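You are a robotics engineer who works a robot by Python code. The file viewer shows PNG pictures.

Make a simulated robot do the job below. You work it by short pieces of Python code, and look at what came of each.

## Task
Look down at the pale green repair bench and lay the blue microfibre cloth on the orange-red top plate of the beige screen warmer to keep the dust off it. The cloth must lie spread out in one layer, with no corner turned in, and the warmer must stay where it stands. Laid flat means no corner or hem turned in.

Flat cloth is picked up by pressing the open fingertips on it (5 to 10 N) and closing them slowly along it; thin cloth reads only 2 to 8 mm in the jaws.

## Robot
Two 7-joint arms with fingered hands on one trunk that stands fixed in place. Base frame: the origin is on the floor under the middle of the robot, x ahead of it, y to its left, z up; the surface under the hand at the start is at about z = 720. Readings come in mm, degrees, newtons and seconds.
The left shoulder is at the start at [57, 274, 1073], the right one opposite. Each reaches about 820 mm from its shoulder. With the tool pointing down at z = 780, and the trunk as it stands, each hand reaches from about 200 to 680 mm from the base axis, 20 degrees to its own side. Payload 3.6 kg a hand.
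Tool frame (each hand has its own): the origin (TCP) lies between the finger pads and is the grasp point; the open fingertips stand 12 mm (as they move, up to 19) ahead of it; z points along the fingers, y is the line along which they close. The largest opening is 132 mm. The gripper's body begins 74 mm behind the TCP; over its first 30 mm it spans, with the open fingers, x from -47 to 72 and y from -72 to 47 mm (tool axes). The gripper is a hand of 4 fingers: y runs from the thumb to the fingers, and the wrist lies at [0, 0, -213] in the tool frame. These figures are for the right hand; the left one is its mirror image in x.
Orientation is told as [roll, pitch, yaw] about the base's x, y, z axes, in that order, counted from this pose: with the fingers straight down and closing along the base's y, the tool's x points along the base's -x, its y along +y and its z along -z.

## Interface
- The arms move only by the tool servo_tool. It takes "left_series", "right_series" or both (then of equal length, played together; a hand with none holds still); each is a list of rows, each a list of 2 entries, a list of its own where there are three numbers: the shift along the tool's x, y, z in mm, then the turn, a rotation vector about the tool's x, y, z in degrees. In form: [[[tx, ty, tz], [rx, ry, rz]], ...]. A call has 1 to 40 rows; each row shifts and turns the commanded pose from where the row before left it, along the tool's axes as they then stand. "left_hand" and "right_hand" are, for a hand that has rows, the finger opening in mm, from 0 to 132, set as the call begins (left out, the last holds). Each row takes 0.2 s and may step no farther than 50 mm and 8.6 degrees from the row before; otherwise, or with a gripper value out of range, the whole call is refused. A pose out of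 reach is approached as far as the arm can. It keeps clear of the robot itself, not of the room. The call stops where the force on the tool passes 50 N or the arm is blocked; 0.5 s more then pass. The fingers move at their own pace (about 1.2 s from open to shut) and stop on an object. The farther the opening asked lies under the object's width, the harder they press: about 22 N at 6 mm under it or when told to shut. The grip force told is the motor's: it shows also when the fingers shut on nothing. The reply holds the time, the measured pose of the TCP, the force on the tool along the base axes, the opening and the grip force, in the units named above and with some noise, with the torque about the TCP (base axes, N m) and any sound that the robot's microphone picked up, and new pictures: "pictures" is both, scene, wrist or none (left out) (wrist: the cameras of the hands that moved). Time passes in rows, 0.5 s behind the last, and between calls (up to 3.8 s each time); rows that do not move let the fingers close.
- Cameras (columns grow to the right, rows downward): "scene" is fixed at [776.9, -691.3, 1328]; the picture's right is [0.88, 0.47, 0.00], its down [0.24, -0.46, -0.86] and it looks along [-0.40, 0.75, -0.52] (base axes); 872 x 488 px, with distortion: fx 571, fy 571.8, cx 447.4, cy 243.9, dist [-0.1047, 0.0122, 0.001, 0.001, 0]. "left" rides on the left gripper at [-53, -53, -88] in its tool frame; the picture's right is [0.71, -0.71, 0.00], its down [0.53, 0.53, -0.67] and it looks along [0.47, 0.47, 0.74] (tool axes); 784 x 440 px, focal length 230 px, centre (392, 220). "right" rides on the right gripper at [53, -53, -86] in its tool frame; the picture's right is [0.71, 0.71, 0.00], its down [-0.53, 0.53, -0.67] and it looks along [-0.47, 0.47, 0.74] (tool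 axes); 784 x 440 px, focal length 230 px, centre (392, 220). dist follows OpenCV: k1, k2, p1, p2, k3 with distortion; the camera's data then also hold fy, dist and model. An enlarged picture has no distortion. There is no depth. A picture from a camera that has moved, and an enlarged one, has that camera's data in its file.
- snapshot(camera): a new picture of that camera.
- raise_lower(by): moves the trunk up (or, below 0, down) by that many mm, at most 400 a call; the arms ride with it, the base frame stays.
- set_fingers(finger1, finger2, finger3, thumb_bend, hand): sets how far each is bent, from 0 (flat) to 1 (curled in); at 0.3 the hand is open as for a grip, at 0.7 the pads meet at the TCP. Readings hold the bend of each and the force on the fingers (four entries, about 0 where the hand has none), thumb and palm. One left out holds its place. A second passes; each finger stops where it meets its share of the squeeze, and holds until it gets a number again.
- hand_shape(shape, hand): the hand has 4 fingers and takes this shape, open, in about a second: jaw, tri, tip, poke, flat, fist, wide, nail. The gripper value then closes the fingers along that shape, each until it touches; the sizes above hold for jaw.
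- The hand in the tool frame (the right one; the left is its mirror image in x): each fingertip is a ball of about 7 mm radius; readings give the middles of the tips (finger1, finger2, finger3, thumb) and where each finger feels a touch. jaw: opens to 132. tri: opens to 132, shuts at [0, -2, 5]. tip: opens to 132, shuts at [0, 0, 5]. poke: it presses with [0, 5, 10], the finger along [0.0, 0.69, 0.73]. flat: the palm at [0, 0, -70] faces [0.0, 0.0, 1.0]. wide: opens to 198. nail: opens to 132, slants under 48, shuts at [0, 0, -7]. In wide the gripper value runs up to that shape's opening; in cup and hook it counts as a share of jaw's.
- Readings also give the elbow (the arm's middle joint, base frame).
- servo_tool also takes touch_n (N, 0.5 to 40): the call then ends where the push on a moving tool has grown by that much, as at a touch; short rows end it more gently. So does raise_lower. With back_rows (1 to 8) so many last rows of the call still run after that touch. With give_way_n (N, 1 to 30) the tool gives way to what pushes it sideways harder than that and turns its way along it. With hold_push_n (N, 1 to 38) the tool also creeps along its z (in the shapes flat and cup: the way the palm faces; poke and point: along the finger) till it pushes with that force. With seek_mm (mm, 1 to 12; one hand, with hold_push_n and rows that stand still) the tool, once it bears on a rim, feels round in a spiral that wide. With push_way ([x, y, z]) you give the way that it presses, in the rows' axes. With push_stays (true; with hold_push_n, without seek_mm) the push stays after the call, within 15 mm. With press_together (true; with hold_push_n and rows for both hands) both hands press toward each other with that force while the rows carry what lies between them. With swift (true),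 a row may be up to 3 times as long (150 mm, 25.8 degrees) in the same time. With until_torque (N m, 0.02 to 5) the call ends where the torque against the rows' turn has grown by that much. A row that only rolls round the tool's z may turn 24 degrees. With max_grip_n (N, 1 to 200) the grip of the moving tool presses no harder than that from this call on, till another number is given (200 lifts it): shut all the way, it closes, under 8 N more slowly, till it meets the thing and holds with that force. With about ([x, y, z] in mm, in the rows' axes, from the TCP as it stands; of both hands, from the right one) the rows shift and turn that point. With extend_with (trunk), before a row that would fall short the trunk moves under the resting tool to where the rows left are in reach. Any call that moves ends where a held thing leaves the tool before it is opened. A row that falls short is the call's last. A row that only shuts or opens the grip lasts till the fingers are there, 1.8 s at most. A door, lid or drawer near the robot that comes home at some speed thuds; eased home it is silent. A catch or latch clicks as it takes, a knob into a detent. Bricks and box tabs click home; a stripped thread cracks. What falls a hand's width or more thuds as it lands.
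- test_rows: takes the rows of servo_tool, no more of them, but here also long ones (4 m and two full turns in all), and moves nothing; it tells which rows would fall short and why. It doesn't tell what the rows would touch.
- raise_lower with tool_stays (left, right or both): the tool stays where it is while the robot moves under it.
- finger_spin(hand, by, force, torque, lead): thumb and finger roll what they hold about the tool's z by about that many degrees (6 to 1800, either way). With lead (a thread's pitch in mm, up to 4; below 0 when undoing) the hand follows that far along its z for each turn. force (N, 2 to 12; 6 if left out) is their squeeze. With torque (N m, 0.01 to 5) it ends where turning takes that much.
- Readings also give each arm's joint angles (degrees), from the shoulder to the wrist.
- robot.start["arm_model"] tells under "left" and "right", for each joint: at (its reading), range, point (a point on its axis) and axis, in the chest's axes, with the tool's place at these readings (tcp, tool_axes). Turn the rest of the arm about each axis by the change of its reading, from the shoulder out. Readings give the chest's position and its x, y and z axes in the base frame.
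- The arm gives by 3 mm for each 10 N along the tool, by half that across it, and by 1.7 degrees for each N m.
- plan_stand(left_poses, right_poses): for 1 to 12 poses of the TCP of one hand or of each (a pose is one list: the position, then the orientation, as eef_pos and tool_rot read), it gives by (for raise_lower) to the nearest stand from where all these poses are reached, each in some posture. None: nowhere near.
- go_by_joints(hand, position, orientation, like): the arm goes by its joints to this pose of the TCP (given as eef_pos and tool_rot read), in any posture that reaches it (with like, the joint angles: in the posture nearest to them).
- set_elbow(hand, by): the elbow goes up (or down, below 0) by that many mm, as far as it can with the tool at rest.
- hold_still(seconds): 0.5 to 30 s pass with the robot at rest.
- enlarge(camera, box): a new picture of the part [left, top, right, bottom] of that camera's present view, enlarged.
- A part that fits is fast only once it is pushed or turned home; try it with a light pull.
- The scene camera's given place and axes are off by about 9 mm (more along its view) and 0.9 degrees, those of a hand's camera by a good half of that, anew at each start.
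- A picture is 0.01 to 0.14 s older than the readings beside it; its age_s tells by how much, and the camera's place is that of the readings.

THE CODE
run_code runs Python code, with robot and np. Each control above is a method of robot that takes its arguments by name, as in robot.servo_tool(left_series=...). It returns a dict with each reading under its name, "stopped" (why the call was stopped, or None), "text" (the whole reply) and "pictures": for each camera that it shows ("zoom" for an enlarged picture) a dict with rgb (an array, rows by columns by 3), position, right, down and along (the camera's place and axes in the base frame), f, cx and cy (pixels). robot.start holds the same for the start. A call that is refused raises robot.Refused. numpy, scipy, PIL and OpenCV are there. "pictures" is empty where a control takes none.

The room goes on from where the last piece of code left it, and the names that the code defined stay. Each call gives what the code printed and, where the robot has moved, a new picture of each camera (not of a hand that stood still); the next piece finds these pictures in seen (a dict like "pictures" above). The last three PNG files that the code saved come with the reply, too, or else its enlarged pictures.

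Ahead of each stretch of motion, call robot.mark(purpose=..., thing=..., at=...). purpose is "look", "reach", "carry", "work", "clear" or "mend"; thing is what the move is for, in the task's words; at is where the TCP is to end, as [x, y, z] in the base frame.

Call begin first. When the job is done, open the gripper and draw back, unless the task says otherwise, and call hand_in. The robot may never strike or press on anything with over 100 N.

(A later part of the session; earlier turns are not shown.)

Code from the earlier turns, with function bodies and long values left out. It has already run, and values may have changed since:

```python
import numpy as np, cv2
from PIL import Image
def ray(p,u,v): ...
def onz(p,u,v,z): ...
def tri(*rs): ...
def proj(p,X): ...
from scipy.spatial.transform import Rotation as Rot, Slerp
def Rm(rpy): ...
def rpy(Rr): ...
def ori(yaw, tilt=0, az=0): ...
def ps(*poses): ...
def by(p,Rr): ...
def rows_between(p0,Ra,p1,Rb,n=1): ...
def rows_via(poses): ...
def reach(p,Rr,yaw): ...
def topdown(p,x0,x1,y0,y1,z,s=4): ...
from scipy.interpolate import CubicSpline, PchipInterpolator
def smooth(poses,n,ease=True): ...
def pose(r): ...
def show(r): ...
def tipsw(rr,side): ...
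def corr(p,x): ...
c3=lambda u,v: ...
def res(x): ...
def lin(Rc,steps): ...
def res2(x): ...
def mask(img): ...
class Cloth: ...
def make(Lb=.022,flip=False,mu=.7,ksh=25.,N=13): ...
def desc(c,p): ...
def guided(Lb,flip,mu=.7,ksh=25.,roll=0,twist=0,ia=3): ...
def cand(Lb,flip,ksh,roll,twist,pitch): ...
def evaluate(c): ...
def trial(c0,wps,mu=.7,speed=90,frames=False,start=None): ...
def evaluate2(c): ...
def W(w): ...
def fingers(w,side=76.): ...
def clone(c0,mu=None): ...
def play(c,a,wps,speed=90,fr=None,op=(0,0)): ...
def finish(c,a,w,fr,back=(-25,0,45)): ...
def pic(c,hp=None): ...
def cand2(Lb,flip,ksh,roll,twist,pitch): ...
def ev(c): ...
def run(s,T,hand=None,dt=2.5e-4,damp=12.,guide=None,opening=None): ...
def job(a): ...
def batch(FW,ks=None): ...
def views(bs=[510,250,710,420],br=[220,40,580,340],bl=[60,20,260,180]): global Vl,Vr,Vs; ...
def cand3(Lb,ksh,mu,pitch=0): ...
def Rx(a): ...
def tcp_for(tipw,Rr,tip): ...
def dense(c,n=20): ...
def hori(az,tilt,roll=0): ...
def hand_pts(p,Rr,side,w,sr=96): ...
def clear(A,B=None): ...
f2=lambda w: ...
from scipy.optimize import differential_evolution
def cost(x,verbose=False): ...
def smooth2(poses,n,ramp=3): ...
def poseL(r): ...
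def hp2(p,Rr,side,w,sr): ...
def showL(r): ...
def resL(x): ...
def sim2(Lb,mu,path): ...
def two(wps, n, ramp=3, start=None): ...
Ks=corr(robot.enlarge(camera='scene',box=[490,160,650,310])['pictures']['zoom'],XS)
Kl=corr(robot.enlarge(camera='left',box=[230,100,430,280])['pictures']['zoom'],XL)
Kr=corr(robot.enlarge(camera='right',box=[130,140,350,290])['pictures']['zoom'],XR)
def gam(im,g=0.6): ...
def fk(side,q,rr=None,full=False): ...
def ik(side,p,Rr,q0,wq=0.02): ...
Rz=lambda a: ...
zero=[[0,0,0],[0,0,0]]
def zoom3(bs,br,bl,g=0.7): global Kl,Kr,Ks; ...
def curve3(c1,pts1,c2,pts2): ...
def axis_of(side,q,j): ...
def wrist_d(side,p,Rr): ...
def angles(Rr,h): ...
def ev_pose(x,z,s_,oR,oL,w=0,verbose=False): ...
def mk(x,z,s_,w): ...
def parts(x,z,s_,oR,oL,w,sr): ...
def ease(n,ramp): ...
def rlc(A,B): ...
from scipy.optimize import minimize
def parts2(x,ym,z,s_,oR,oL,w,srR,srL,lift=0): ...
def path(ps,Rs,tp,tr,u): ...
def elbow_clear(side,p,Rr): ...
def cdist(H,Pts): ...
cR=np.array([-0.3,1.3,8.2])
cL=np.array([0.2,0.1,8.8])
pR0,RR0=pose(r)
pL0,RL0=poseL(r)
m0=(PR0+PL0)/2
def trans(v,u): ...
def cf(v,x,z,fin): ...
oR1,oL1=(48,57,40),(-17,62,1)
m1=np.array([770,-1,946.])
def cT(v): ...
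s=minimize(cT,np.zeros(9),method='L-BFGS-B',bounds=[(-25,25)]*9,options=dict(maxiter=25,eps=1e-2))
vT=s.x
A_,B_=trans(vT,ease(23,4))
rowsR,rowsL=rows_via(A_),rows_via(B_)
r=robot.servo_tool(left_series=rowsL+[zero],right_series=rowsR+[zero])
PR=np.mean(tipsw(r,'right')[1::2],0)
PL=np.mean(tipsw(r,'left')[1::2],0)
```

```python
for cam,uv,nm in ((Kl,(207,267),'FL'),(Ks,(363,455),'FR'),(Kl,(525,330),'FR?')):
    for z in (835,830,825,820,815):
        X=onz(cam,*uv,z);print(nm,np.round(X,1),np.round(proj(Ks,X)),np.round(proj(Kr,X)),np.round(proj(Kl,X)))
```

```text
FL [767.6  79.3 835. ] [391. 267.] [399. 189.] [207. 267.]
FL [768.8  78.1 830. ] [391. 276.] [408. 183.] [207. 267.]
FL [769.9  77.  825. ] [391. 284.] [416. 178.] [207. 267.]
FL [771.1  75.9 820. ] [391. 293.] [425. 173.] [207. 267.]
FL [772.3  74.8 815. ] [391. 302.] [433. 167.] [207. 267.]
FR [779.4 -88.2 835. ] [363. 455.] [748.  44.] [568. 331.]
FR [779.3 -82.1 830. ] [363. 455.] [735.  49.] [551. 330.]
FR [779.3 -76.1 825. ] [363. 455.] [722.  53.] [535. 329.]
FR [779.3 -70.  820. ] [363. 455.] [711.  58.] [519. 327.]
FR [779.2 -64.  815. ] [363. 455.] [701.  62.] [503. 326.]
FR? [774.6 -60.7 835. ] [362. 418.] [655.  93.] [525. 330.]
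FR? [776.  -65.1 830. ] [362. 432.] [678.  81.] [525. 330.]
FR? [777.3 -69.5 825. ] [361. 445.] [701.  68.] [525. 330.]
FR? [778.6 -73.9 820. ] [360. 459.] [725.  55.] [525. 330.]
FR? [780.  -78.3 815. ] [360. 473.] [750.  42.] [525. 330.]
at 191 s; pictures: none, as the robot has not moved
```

```python
dn=[(768,-1,919,114,0,(48,56,40),(-17,61,1)),(763,-1,906,114,0,(48,55,41),(-17,60,1)),(746,-1,900,114,0,(48,53,41),(-17,58,1)),(704,-1,889,114,0,(48,49,42),(-17,55,1)),(675,-1,862,114,0,(49,45,44),(-18,52,0)),(656,-1,832,114,0,(49,42,45),(-18,49,0)),(647,-1,814,114,0,(49,41,45),(-18,48,0))]
rR,rL=two(dn,24,4)
print(parts2(647,-1,814,114,(49,41,45),(-18,48,0),0,75,82),parts2(647,-1,814,114,(49,41,45),(-18,48,0),22,96,96,11))
t=robot.test_rows(left_series=rL,right_series=rR);print(t['text'][:400])
assert t['text'].startswith('every row')
robot.mark(purpose='carry',thing='blue microfibre cloth (lay it on the top plate)',at=[644,-62,820])
r=robot.servo_tool(left_series=rL,right_series=rR)
show(r);showL(r)
print(np.round(tipsw(r,'left'),1),np.round(tipsw(r,'right'),1))
zoom3([530,240,730,400],[200,40,560,320],[220,40,560,320],0.7)
```

```text
spacing [114.  114.3 114. ] [(11.5, 'RL', 'side-1', 'side+1'), (11.6, 'RL', 'side-1', 'side+1'), (11.6, 'RL', 'side-1', 'side+1')] [(11.5, 'RL', 'side-1', 'side+1')]
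(11.3, (7.9, 'L', 'f2tip', 'plate'), (10.9, 'R', 'side+1', 'body'), (21.1, 'L', 'neck', 'cap')) (16.7, (7.9, 'L', 'f2tip', 'plate'), (36.7, 'R', 'side+1', 'body'), (30.4, 'L', 'neck', 'cap'))
every row is in reach
left fingertips at the last pose, as now bent (base frame): [[668.0, 133.0, 818.0], [645.0, 56.0, 809.0], [621.0, -17.0, 817.0], [650.0, 54.0, 819.0]]
right fingertips at the last pose, as now bent (base frame): [[660.0, -126.0, 782.0], [643.0, -58.0, 810.0], [631.0, 4.0, 852.0], [650.0, -60.0, 817.0]]
stopped None t 196.9
  eef_pos [643.8, -63.6, 819.9]
  tool_rot [-31.5, -27.4, 102.2]
  wrist_force [-0.3, -0.4, -0.3]
  wrist_torque [-0.02, -0.01, -0.02]
  grip_width 0.0
  grip_force 7.5
  finger forces [0.0, 0.0, 0.0, 0.1, 0.0, 0.1]
  fingertips [[74.2, 0.1, 4.3], [-0.4, 6.0, 9.7], [-75.5, -0.5, 4.0], [-0.3, -3.4, 6.8]]
  joint angles [109.4, 36.6, -121.2, 76.2, -45.0, 15.5, 30.6]
  elbow [359.6, -327.5, 1131.4]
  L eef_pos [641.8, 56.2, 819.8]
  L tool_rot [-48.0, 0.2, 72.1]
  L wrist_force [-1.1, 0.8, 0.5]
  L grip_width 0.3
  L grip_force 6.1
  L fingertips [[-82.0, -0.2, 0.9], [0.3, 6.1, 9.6], [75.7, 0.1, 3.4], [0.9, -5.3, 6.8]]
  L joint angles [92.3, 37.6, -91.5, 89.0, -136.4, 49.0, 77.8]
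  L elbow [364.9, 352.8, 1056.2]
[[667.8 134.  819.1]
 [644.6  54.9 808.8]
 [620.9 -16.6 817.7]
 [649.7  52.7 819.2]] [[ 659.5 -125.9  782.5]
 [ 642.6  -58.1  810. ]
 [ 631.8    3.9  851.8]
 [ 649.7  -60.2  816.5]]
at 197 s; pictures: scene, right, left, a.png, b.png, c.png
```

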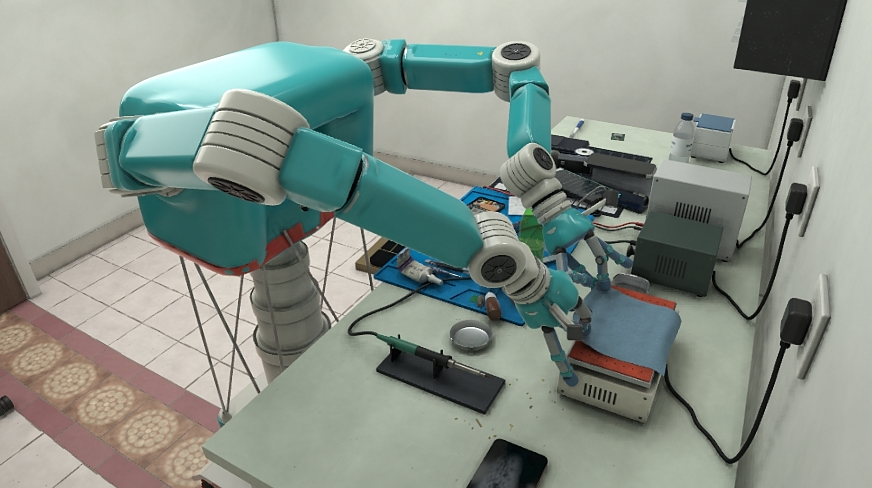

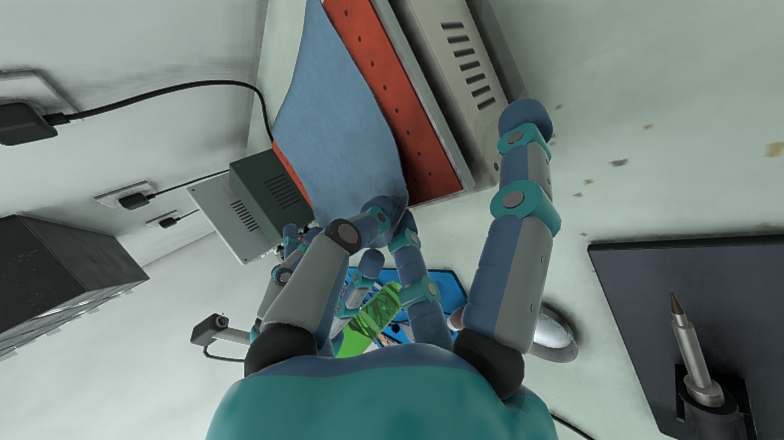

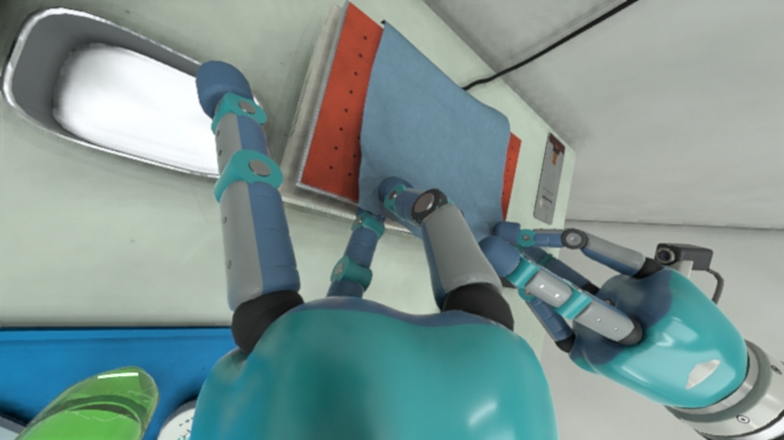

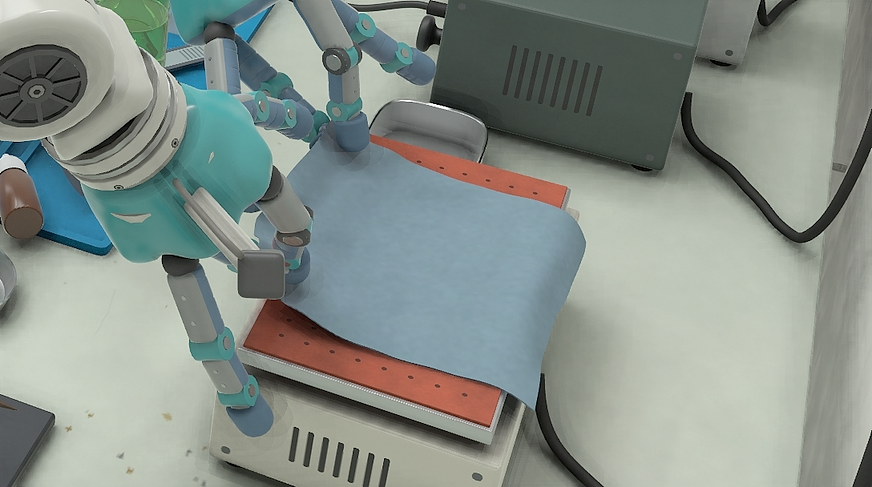

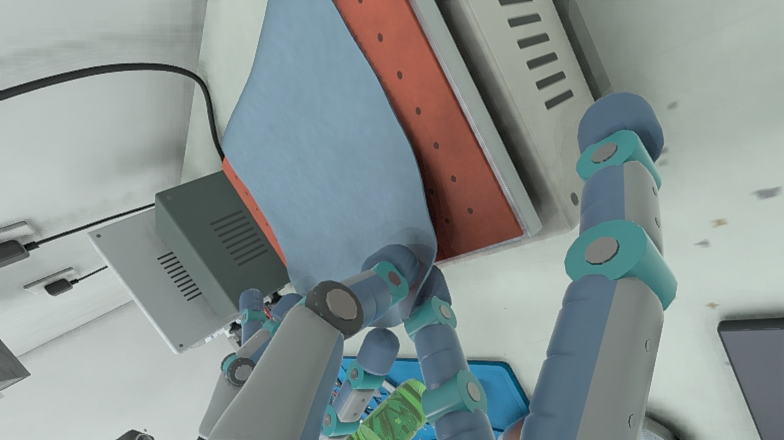

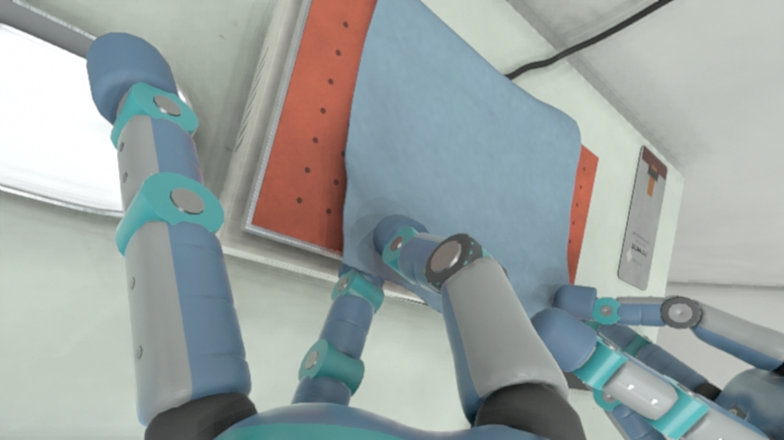

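```python
pR0,RR0=pose(r);HL=hand_pts(*poseL(r),'left',0,77)
p1=pR0-RR0[:,1]*7+np.array([-2,-5,0.]);print(RR0[:,1],p1-pR0)
for p_,w,sr in ((pR0,0,75),(pR0,10,90),(p1,22,96)):
    H=hand_pts(p_,RR0,'right',w,sr);print(round(rlc(H,HL),1),clear(H)[:3])
rowsR,_=smooth2([(pR0,RR0),(p1,RR0)],4,1)
robot.mark(purpose='clear',thing='blue microfibre cloth (let go of its right corner)',at=p1.tolist())
r=robot.servo_tool(right_series=rowsR+[zero],right_hand=22)
show(r);print(np.round(tipsw(r,'right'),1))
zoom3([540,270,700,390],[330,140,470,270],[430,180,560,280],0.65)
```

```text
[-0.9  0.1 -0.5] [ 4.2 -5.4  3.2]
8.0 [(9.4, 'R', 'f2tip', 'plate'), (12.0, 'R', 'side+1', 'body'), (39.9, 'R', 'side+1', 'button')]
11.8 [(8.1, 'R', 'f2tip', 'plate'), (24.5, 'R', 'f2tip', 'body'), (41.3, 'R', 'f2', 'button')]
18.3 [(9.0, 'R', 'f2tip', 'plate'), (25.0, 'R', 'f2tip', 'body'), (41.5, 'R', 'f2tip', 'button')]
stopped None t 198.0
  eef_pos [647.8, -68.6, 824.4]
  tool_rot [-31.5, -27.4, 102.2]
  wrist_force [0.6, 0.1, 0.0]
  wrist_torque [0.0, 0.02, 0.03]
  grip_width 22.2
  grip_force 0.0
  finger forces [0.0, 0.1, 0.0, 0.0, 0.0, 0.0]
  fingertips [[95.6, -0.1, -8.4], [0.2, 18.3, 5.8], [-96.0, -0.2, -9.2], [0.1, -18.0, 4.7]]
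  joint angles [109.0, 37.4, -120.3, 75.8, -44.9, 16.5, 29.6]
  elbow [355.7, -329.8, 1132.2]
[[ 662.2 -155.7  786.8]
 [ 634.1  -64.9  811.4]
 [ 626.    10.2  875.6]
 [ 665.7  -67.4  829.1]]
at 198 s; pictures: scene, right, a.png, b.png, c.png
```

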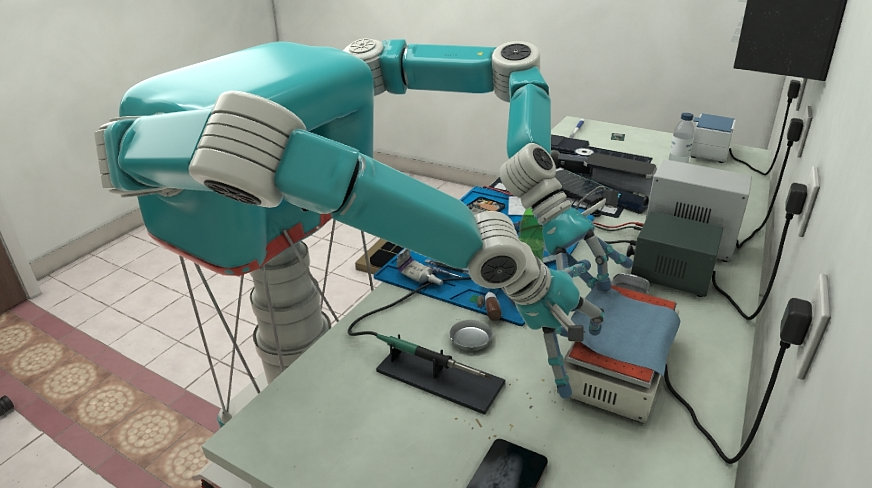

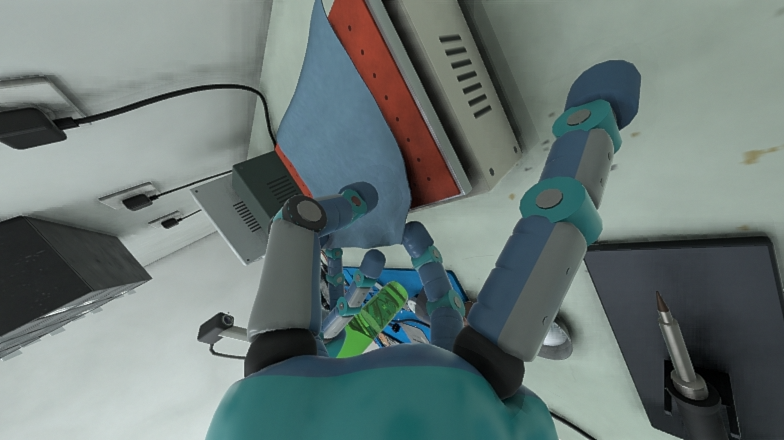

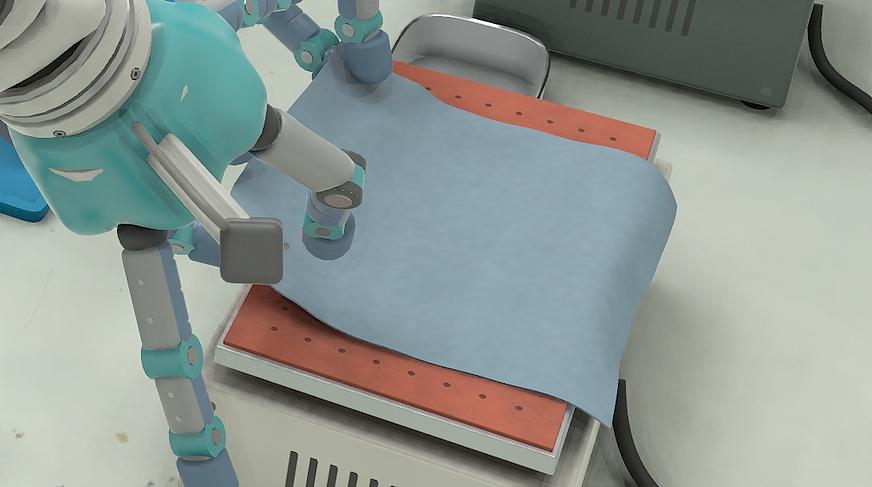

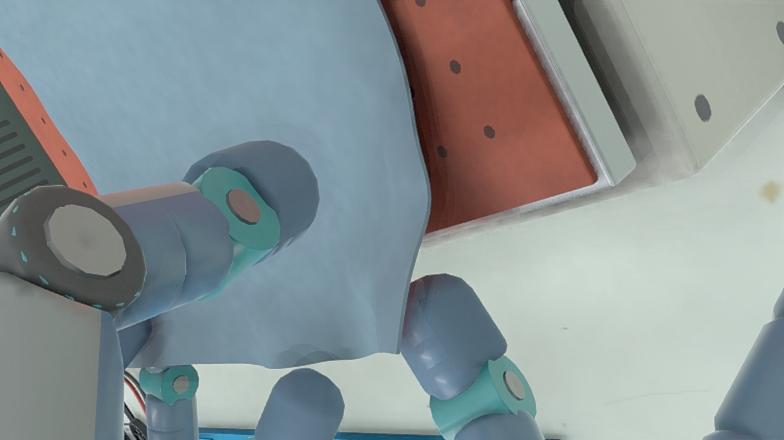

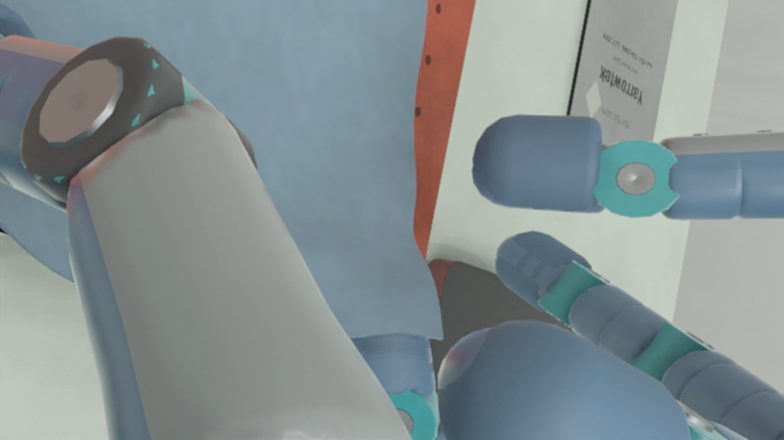

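```python
pR0,RR0=pose(r)
p1=pR0+np.array([-18,-24,-2.])
print(clear(hand_pts(p1,RR0,'right',22,96),HL)[:3])
rowsR,_=smooth2([(pR0,RR0),(p1,RR0)],6,2)
robot.mark(purpose='clear',thing='blue microfibre cloth (slide the right finger out from under its corner)',at=p1.tolist())
r=robot.servo_tool(right_series=rowsR,touch_n=3)
show(r);print(np.round(tipsw(r,'right'),1))
zoom3([540,270,700,390],[290,100,470,270],[330,150,560,280],0.65)
```

```text
[(7.8, 'L', 'f2tip', 'plate'), (18.1, 'RL', 'side-1', 'side+1'), (21.3, 'R', 'f2tip', 'plate')]
stopped None t 199.8
  eef_pos [630.0, -92.9, 821.0]
  tool_rot [-31.5, -27.4, 102.2]
  wrist_force [-0.1, -0.2, 0.2]
  wrist_torque [0.0, -0.03, 0.01]
  grip_width 21.4
  grip_force 0.1
  finger forces [0.1, 0.0, 0.0, 0.0, 0.0, 0.0]
  fingertips [[95.6, -0.1, -8.4], [0.2, 18.3, 5.8], [-96.0, -0.2, -9.2], [0.1, -18.0, 4.7]]
  joint angles [110.6, 41.7, -123.2, 82.8, -46.1, 13.0, 30.1]
  elbow [350.1, -349.8, 1141.3]
[[ 644.4 -180.   783.4]
 [ 616.3  -89.2  808. ]
 [ 608.2  -14.1  872.2]
 [ 647.9  -91.7  825.7]]
at 200 s; pictures: scene, right, a.png, b.png, c.png
```

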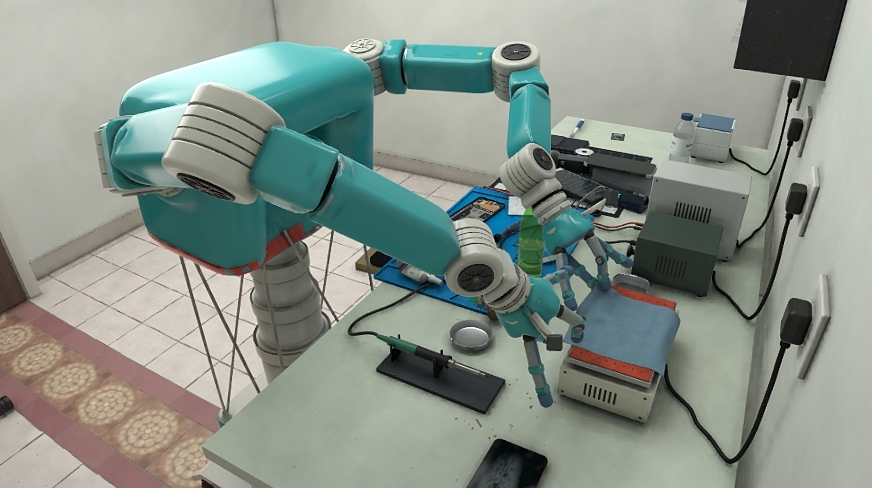

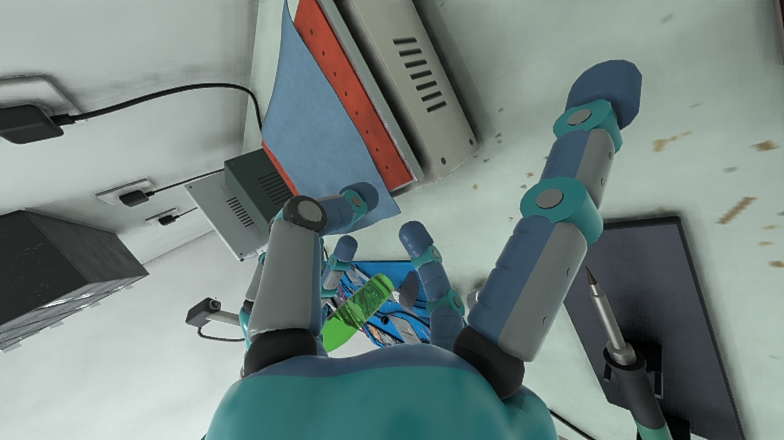

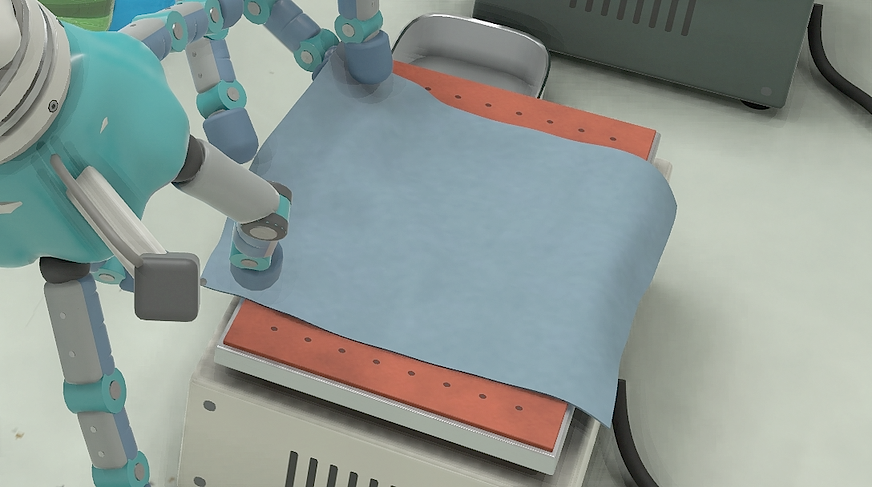

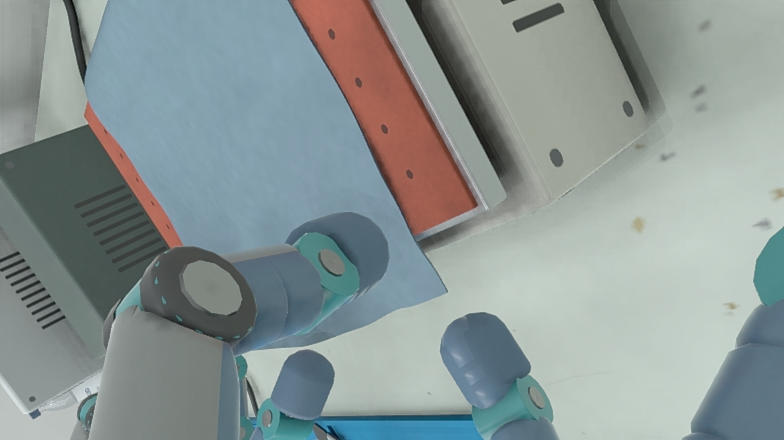

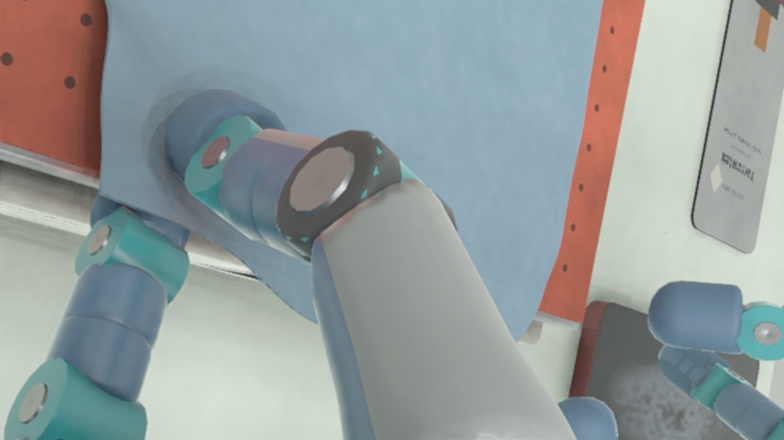

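```python
pL0,RL0=poseL(r)
p1=pL0-RL0[:,1]*7+np.array([-6,2,0.]);print(RL0[:,1],p1-pL0)
print(clear(hand_pts(*pose(r),'right',22,96),hand_pts(p1,RL0,'left',18,96))[:4])
rowsL=rows_between(pL0,RL0,pL0+(p1-pL0)*.6,RL0,1)+rows_between(pL0,RL0,pL0+(p1-pL0)*.4,RL0,2)
robot.mark(purpose='clear',thing='blue microfibre cloth (let go of its left corner)',at=p1.tolist())
r=robot.servo_tool(left_series=rowsL+[zero],left_hand=18)
showL(r);print(r['stopped'],np.round(tipsw(r,'left'),1))
zoom3([540,260,700,380],[230,180,370,300],[310,150,450,270],0.65)
```

```text
[-0.6  0.2 -0.7] [-1.5  0.6  5.2]
[(7.5, 'RL', 'side-1', 'side+1'), (8.1, 'L', 'f2tip', 'plate'), (20.4, 'R', 'f2tip', 'plate'), (23.3, 'L', 'f2', 'body')]
  L eef_pos [640.4, 56.5, 824.5]
  L tool_rot [-48.0, 0.2, 72.1]
  L wrist_force [-0.3, 0.6, -0.1]
  L grip_width 19.0
  L grip_force 0.1
  L fingertips [[-89.4, 0.6, -3.9], [0.0, 16.3, 4.8], [92.1, -0.4, -6.5], [0.2, -15.8, 5.3]]
  L joint angles [92.8, 38.2, -91.2, 89.8, -136.0, 49.5, 77.6]
  L elbow [363.4, 355.9, 1055.8]
None [[664.7 142.6 826.4]
 [633.4  58.7 809.2]
 [607.8 -29.7 829.5]
 [654.2  51.9 832.7]]
at 201 s; pictures: scene, left, a.png, b.png, c.png
```

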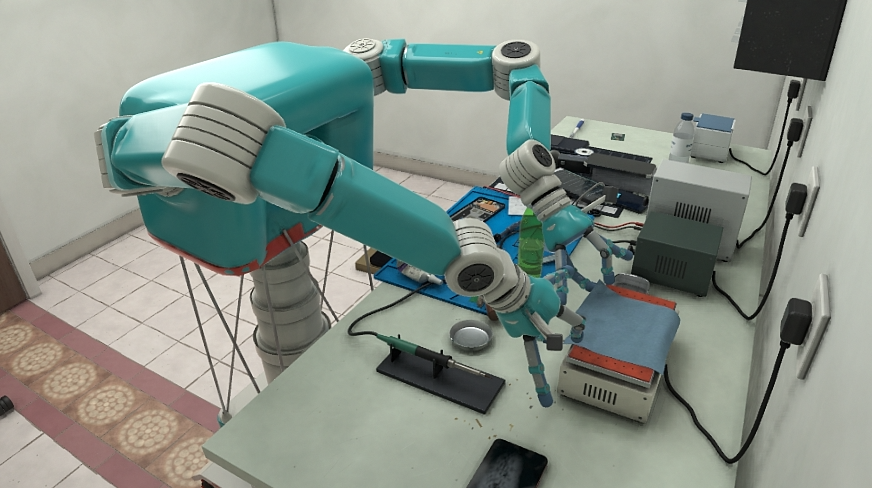

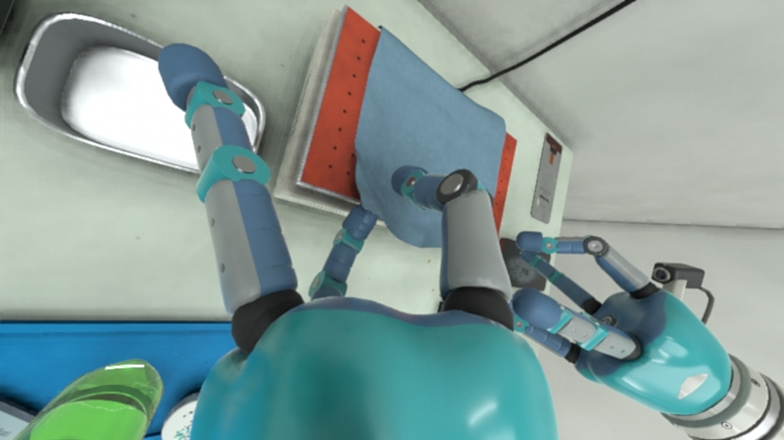

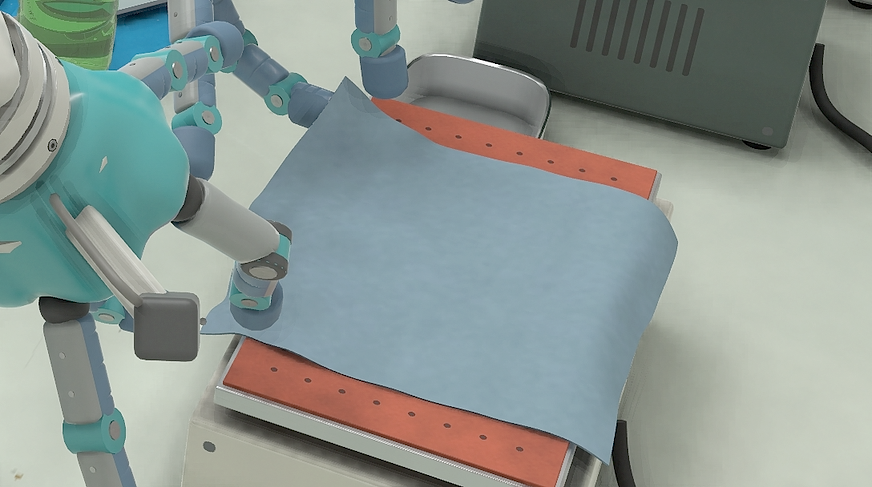

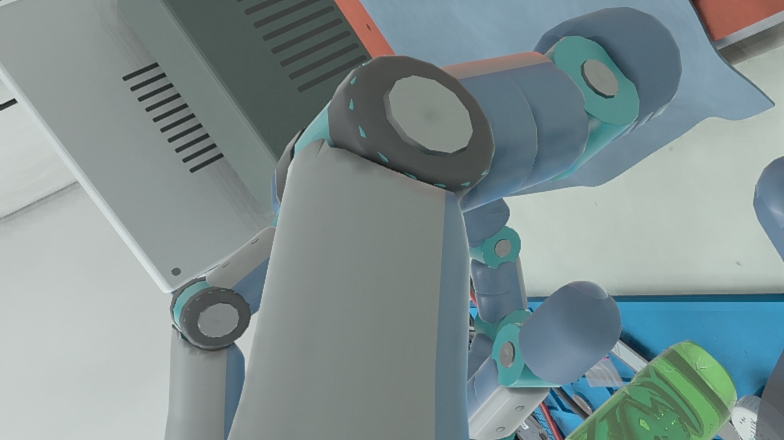

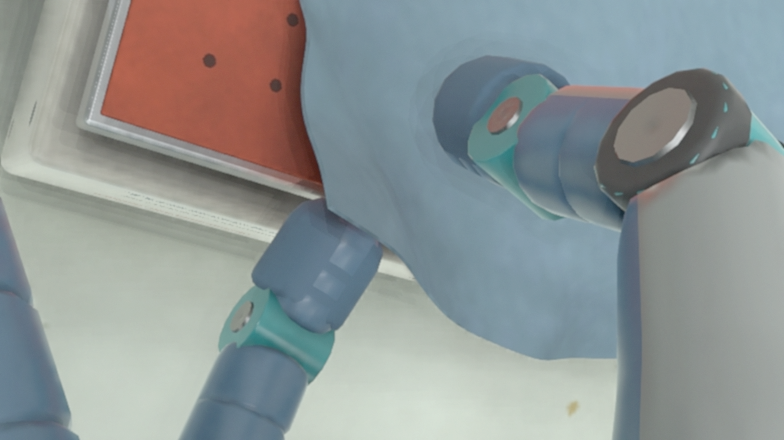

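```python
pL0,RL0=poseL(r);tp=np.array(r['left_fingertips'][1]);T0=pL0+RL0@tp
Rn=hori(-18,36,0);p1=T0+np.array([-24,8,-3.])-Rn@tp
rowsL,ptsL=smooth2([(pL0,RL0),(p1,Rn)],6,2);HR=hand_pts(*pose(r),'right',22,96)
for p in ptsL: print([k for k in clear(HR,hand_pts(*p,'left',18,92)) if k[1]!='R'][:3],np.round(p[0]+p[1]@np.array(r['left_fingertips'][3])))
```

```text
[(7.6, 'L', 'f2tip', 'plate'), (8.4, 'RL', 'side-1', 'side+1'), (22.8, 'L', 'f2', 'body')] [654.  52. 833.]
[(8.5, 'L', 'f2tip', 'plate'), (9.2, 'RL', 'side-1', 'side+1'), (23.1, 'L', 'f2tip', 'body')] [653.  52. 832.]
[(10.7, 'L', 'f2tip', 'plate'), (10.9, 'RL', 'side-1', 'side+1'), (23.2, 'L', 'f2tip', 'body')] [649.  53. 831.]
[(13.8, 'RL', 'side-1', 'side+1'), (15.0, 'L', 'f2tip', 'plate'), (24.3, 'L', 'f2tip', 'body')] [644.  55. 829.]
[(16.9, 'RL', 'side-1', 'side+1'), (20.0, 'L', 'f2tip', 'plate'), (26.6, 'L', 'f2tip', 'body')] [639.  57. 827.]
[(19.2, 'RL', 'side-1', 'side+1'), (22.6, 'L', 'thtip', 'plate'), (28.4, 'L', 'body', 'cap')] [636.  58. 825.]
[(20.3, 'RL', 'side-1', 'side+1'), (22.2, 'L', 'thtip', 'plate'), (28.5, 'L', 'body', 'cap')] [634.  58. 825.]
at 201 s; pictures: none, as the robot has not moved
```

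```python
p1=p1+[2,0,3];rowsL,ptsL=smooth2([(pL0,RL0),(p1,Rn)],6,2)
robot.mark(purpose='clear',thing='blue microfibre cloth (slide the left finger out from under its corner)',at=p1.tolist())
r=robot.servo_tool(left_series=rowsL,left_hand=28,touch_n=3)
showL(r);print(r['stopped'],np.round(tipsw(r,'left'),1))
zoom3([540,260,700,380],[200,20,440,260],[280,60,500,270],0.65)
```

```text
L eef_pos [620.3, 63.7, 822.9]
  L tool_rot [-35.8, 0.1, 72.1]
  L wrist_force [-0.8, -0.4, -0.2]
  L grip_width 28.2
  L grip_force 0.1
  L fingertips [[-89.4, 0.6, -3.9], [-0.2, 21.5, 5.0], [92.1, -0.4, -6.5], [-0.3, -21.1, 5.5]]
  L joint angles [96.5, 37.7, -92.1, 86.8, -115.6, 52.3, 65.0]
  L elbow [363.0, 344.9, 1081.8]
None [[645.1 149.6 825.6]
 [606.5  68.3 806.3]
 [588.7 -22.9 828.6]
 [639.7  57.7 830.8]]
at 203 s; pictures: scene, left, a.png, b.png, c.png
```

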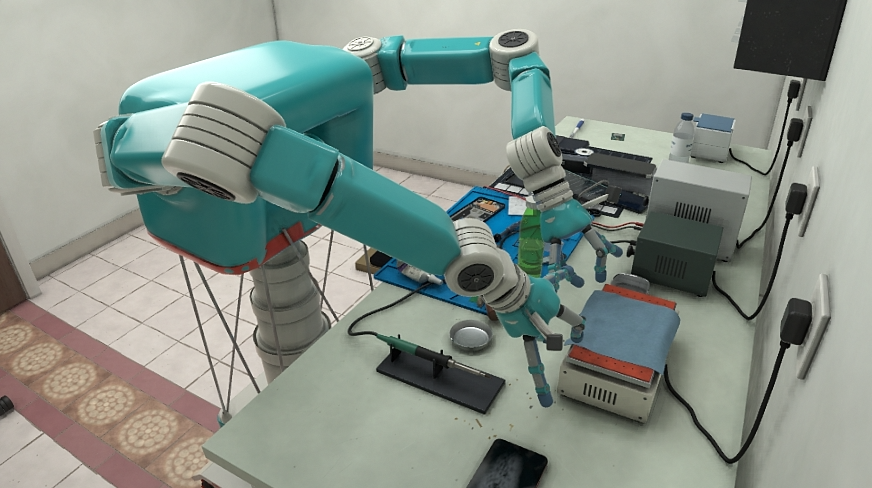

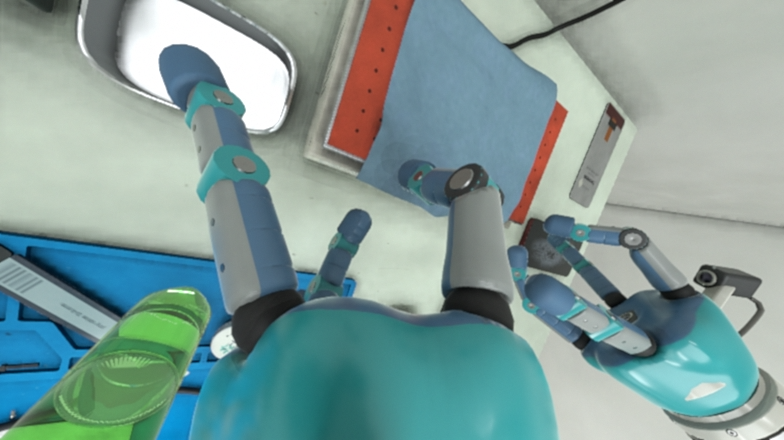

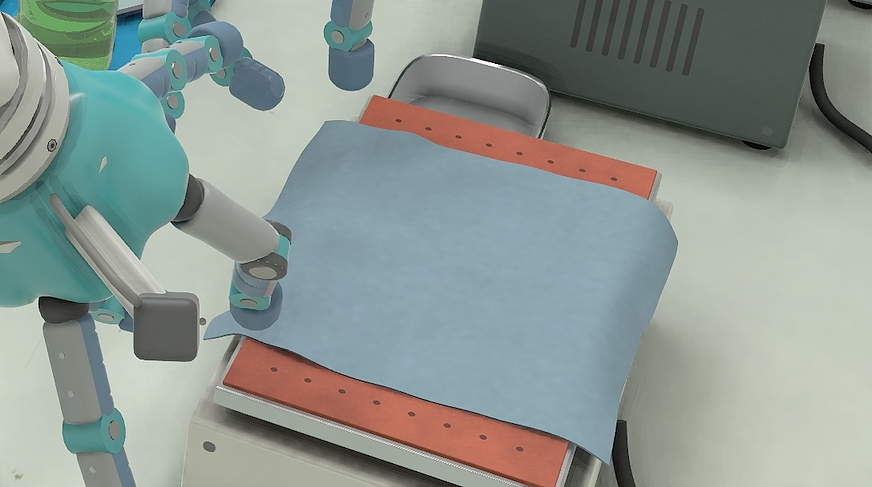

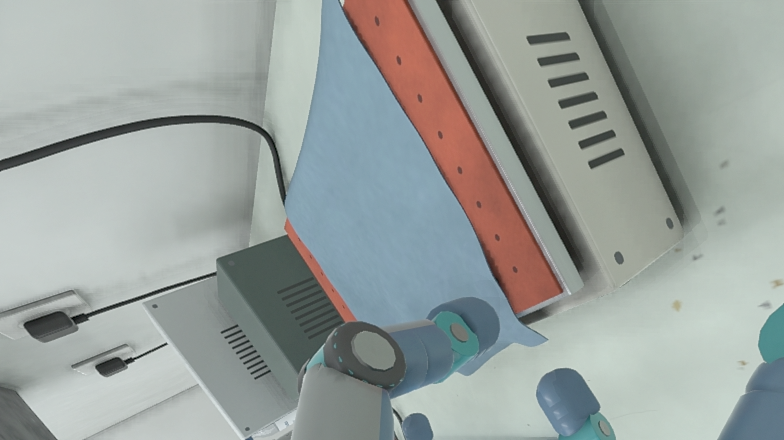

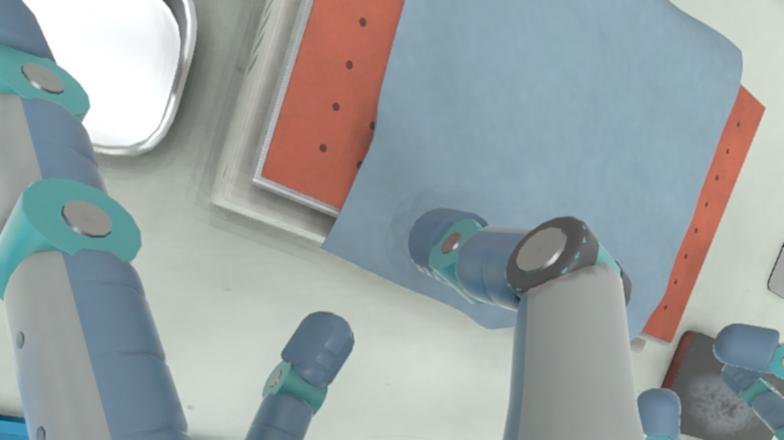

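```python
pR0,RR0=pose(r);pL0,RL0=poseL(r)
rowsR,ptsR=smooth2([(pR0,RR0),(pR0+[-14,-40,50],RR0),(np.array([570,-195,965.]),hori(42,38,35))],13,3)
rowsL,ptsL=smooth2([(pL0,RL0),(pL0+[-6,8,65],RL0),(np.array([575,130,1005.]),hori(-20,32,0))],13,3)
cl=sorted(k for a,b in zip(ptsR,ptsL) for k in clear(hand_pts(*a,'right',40,96),hand_pts(*b,'left',40,96)));print(cl[:4],[k for k in cl if k[3] in('cap','bottle')][:1],[k for k in cl if k[1]=='RL'][:1])
t=robot.test_rows(left_series=rowsL,right_series=rowsR);print(t['text'][:200])
assert t['text'].startswith('every row') and cl[0][0]>10
robot.mark(purpose='clear',thing='blue microfibre cloth (draw both hands back)',at=[570,-195,965])
r=robot.servo_tool(left_series=rowsL,right_series=rowsR)
print(r['stopped'],r['right_eef_pos'],r['left_eef_pos'],r['right_grip_width'],r['left_grip_width'])
zoom3([540,260,710,430],[230,0,480,200],[330,30,560,220],0.75)
```

```text
[(15.4, 'RL', 'side-1', 'side+1'), (15.8, 'RL', 'side-1', 'side+1'), (16.5, 'RL', 'side-1', 'side+1'), (16.9, 'RL', 'side-1', 'side+1')] [(30.6, 'L', 'body', 'cap')] [(15.4, 'RL', 'side-1', 'side+1')]
every row is in reach
left fingertips at the last pose, as now bent (base frame): [[604.0, 215.0, 1009.0], [561.0, 135.0, 990.0], [541.0, 45.0, 1010.0], [594.0, 123.0, 1012.0]]
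right fingertips at the
None [569.1, -195.9, 963.7] [576.2, 130.1, 1005.5] 21.4 28.2
at 206 s; pictures: scene, right, left, a.png, b.png, c.png
```

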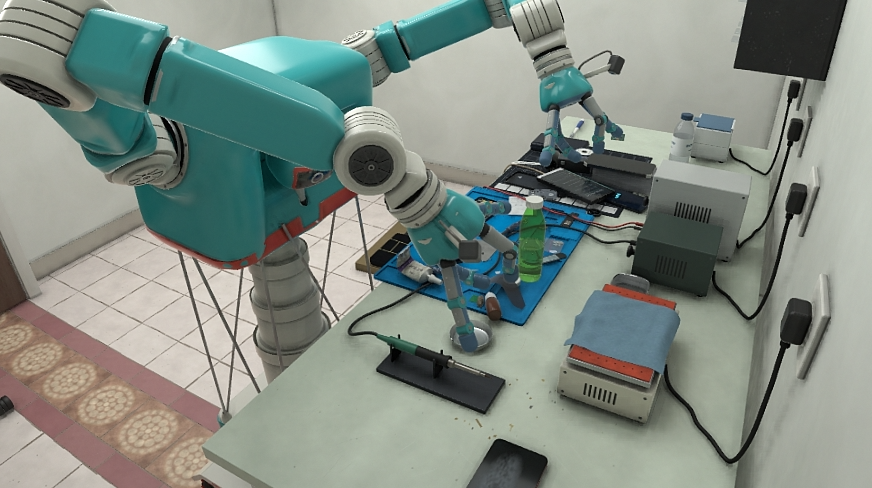

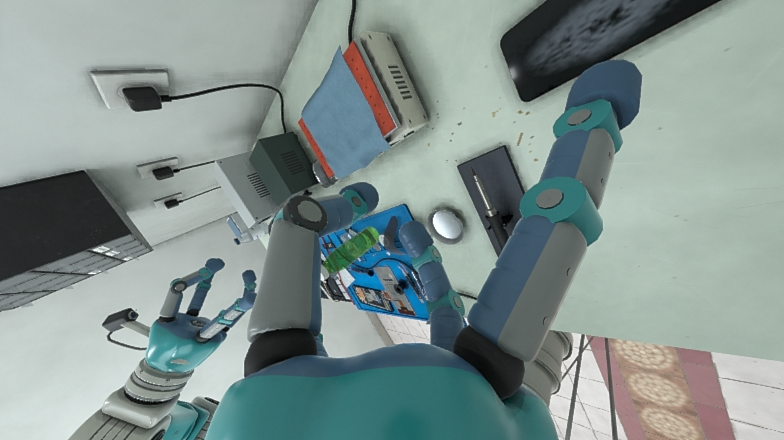

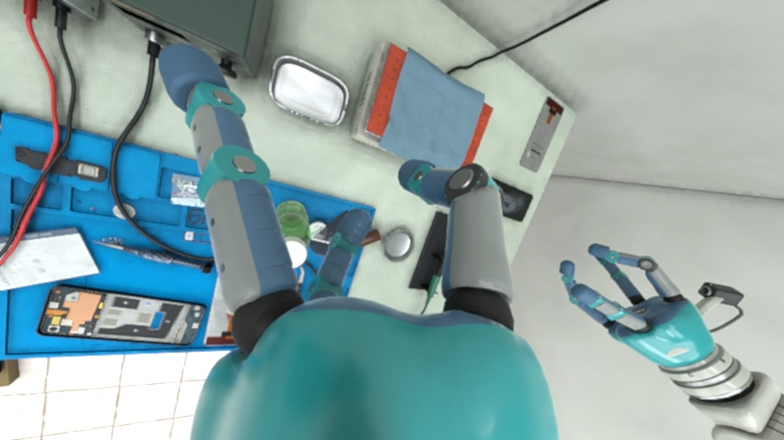

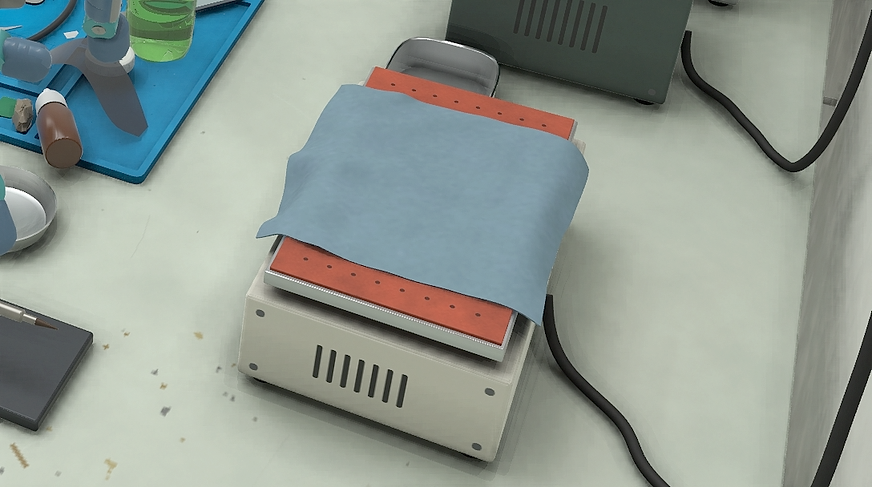

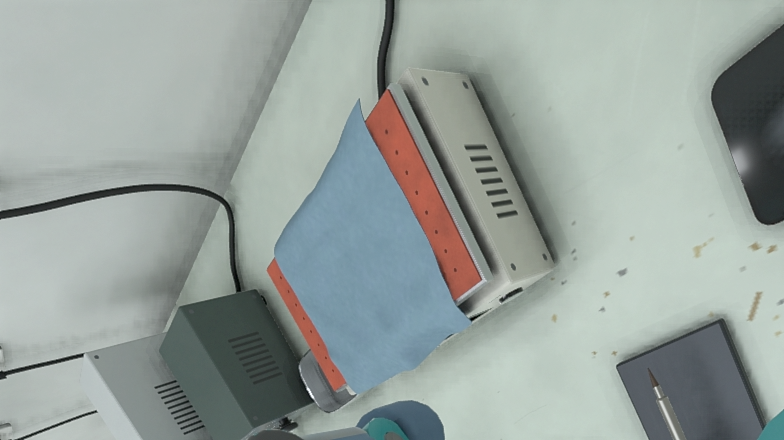

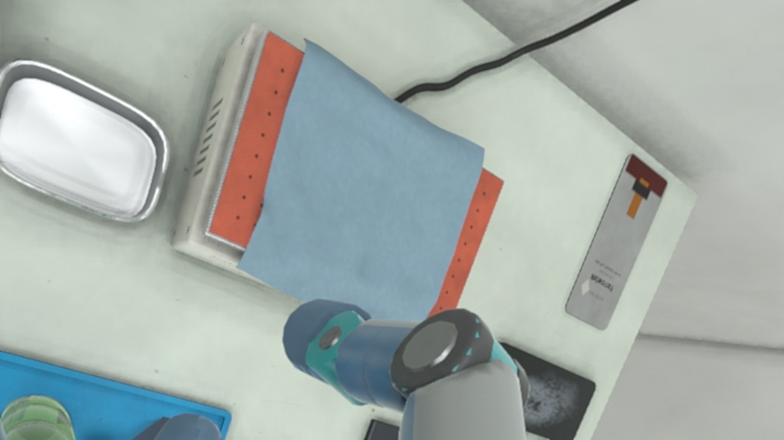

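```python
print('RR',tri(ray(Ks,256,237),ray(Kr,471,322)))
print('FR',tri(ray(Ks,540,325),ray(Kr,360,98)))
print('RL',tri(ray(Ks,342,86),ray(Kl,238,266)))
print('FL',tri(ray(Ks,589,170),ray(Kl,305,38)))
now=robot.snapshot(camera='scene')['pictures']['scene']['rgb'];st=robot.start['pictures']['scene']['rgb']
a=np.vstack([st[130:488,330:872],now[130:488,330:872]])
Image.fromarray(a).resize((a.shape[1]*3//2,a.shape[0]*3//2),Image.LANCZOS).save('a.png')
d=np.abs(cv2.GaussianBlur(now.astype(float),(0,0),1)-cv2.GaussianBlur(st.astype(float),(0,0),1)).max(2)
Image.fromarray(np.clip(d*4,0,255).astype(np.uint8)).save('b.png')
z=robot.enlarge(camera='scene',box=[560,275,700,385])['pictures']['zoom']['rgb'];Image.fromarray(gam(z,.8)).save('c.png')
```

```text
RR (array([626.8, -68.8, 784.7]), [1.571147320798684, 1.5711473207987134])
FR (array([768.4, -73.3, 789.2]), [2.274445071212983, 2.2744450712130844])
RL (array([631.5,  75.6, 791. ]), [0.07786004011986444, 0.0778600401197203])
FL (array([770.5,  74.7, 780.6]), [0.14049365596282395, 0.14049365596278943])
at 206 s; pictures: a.png, b.png, c.png
```

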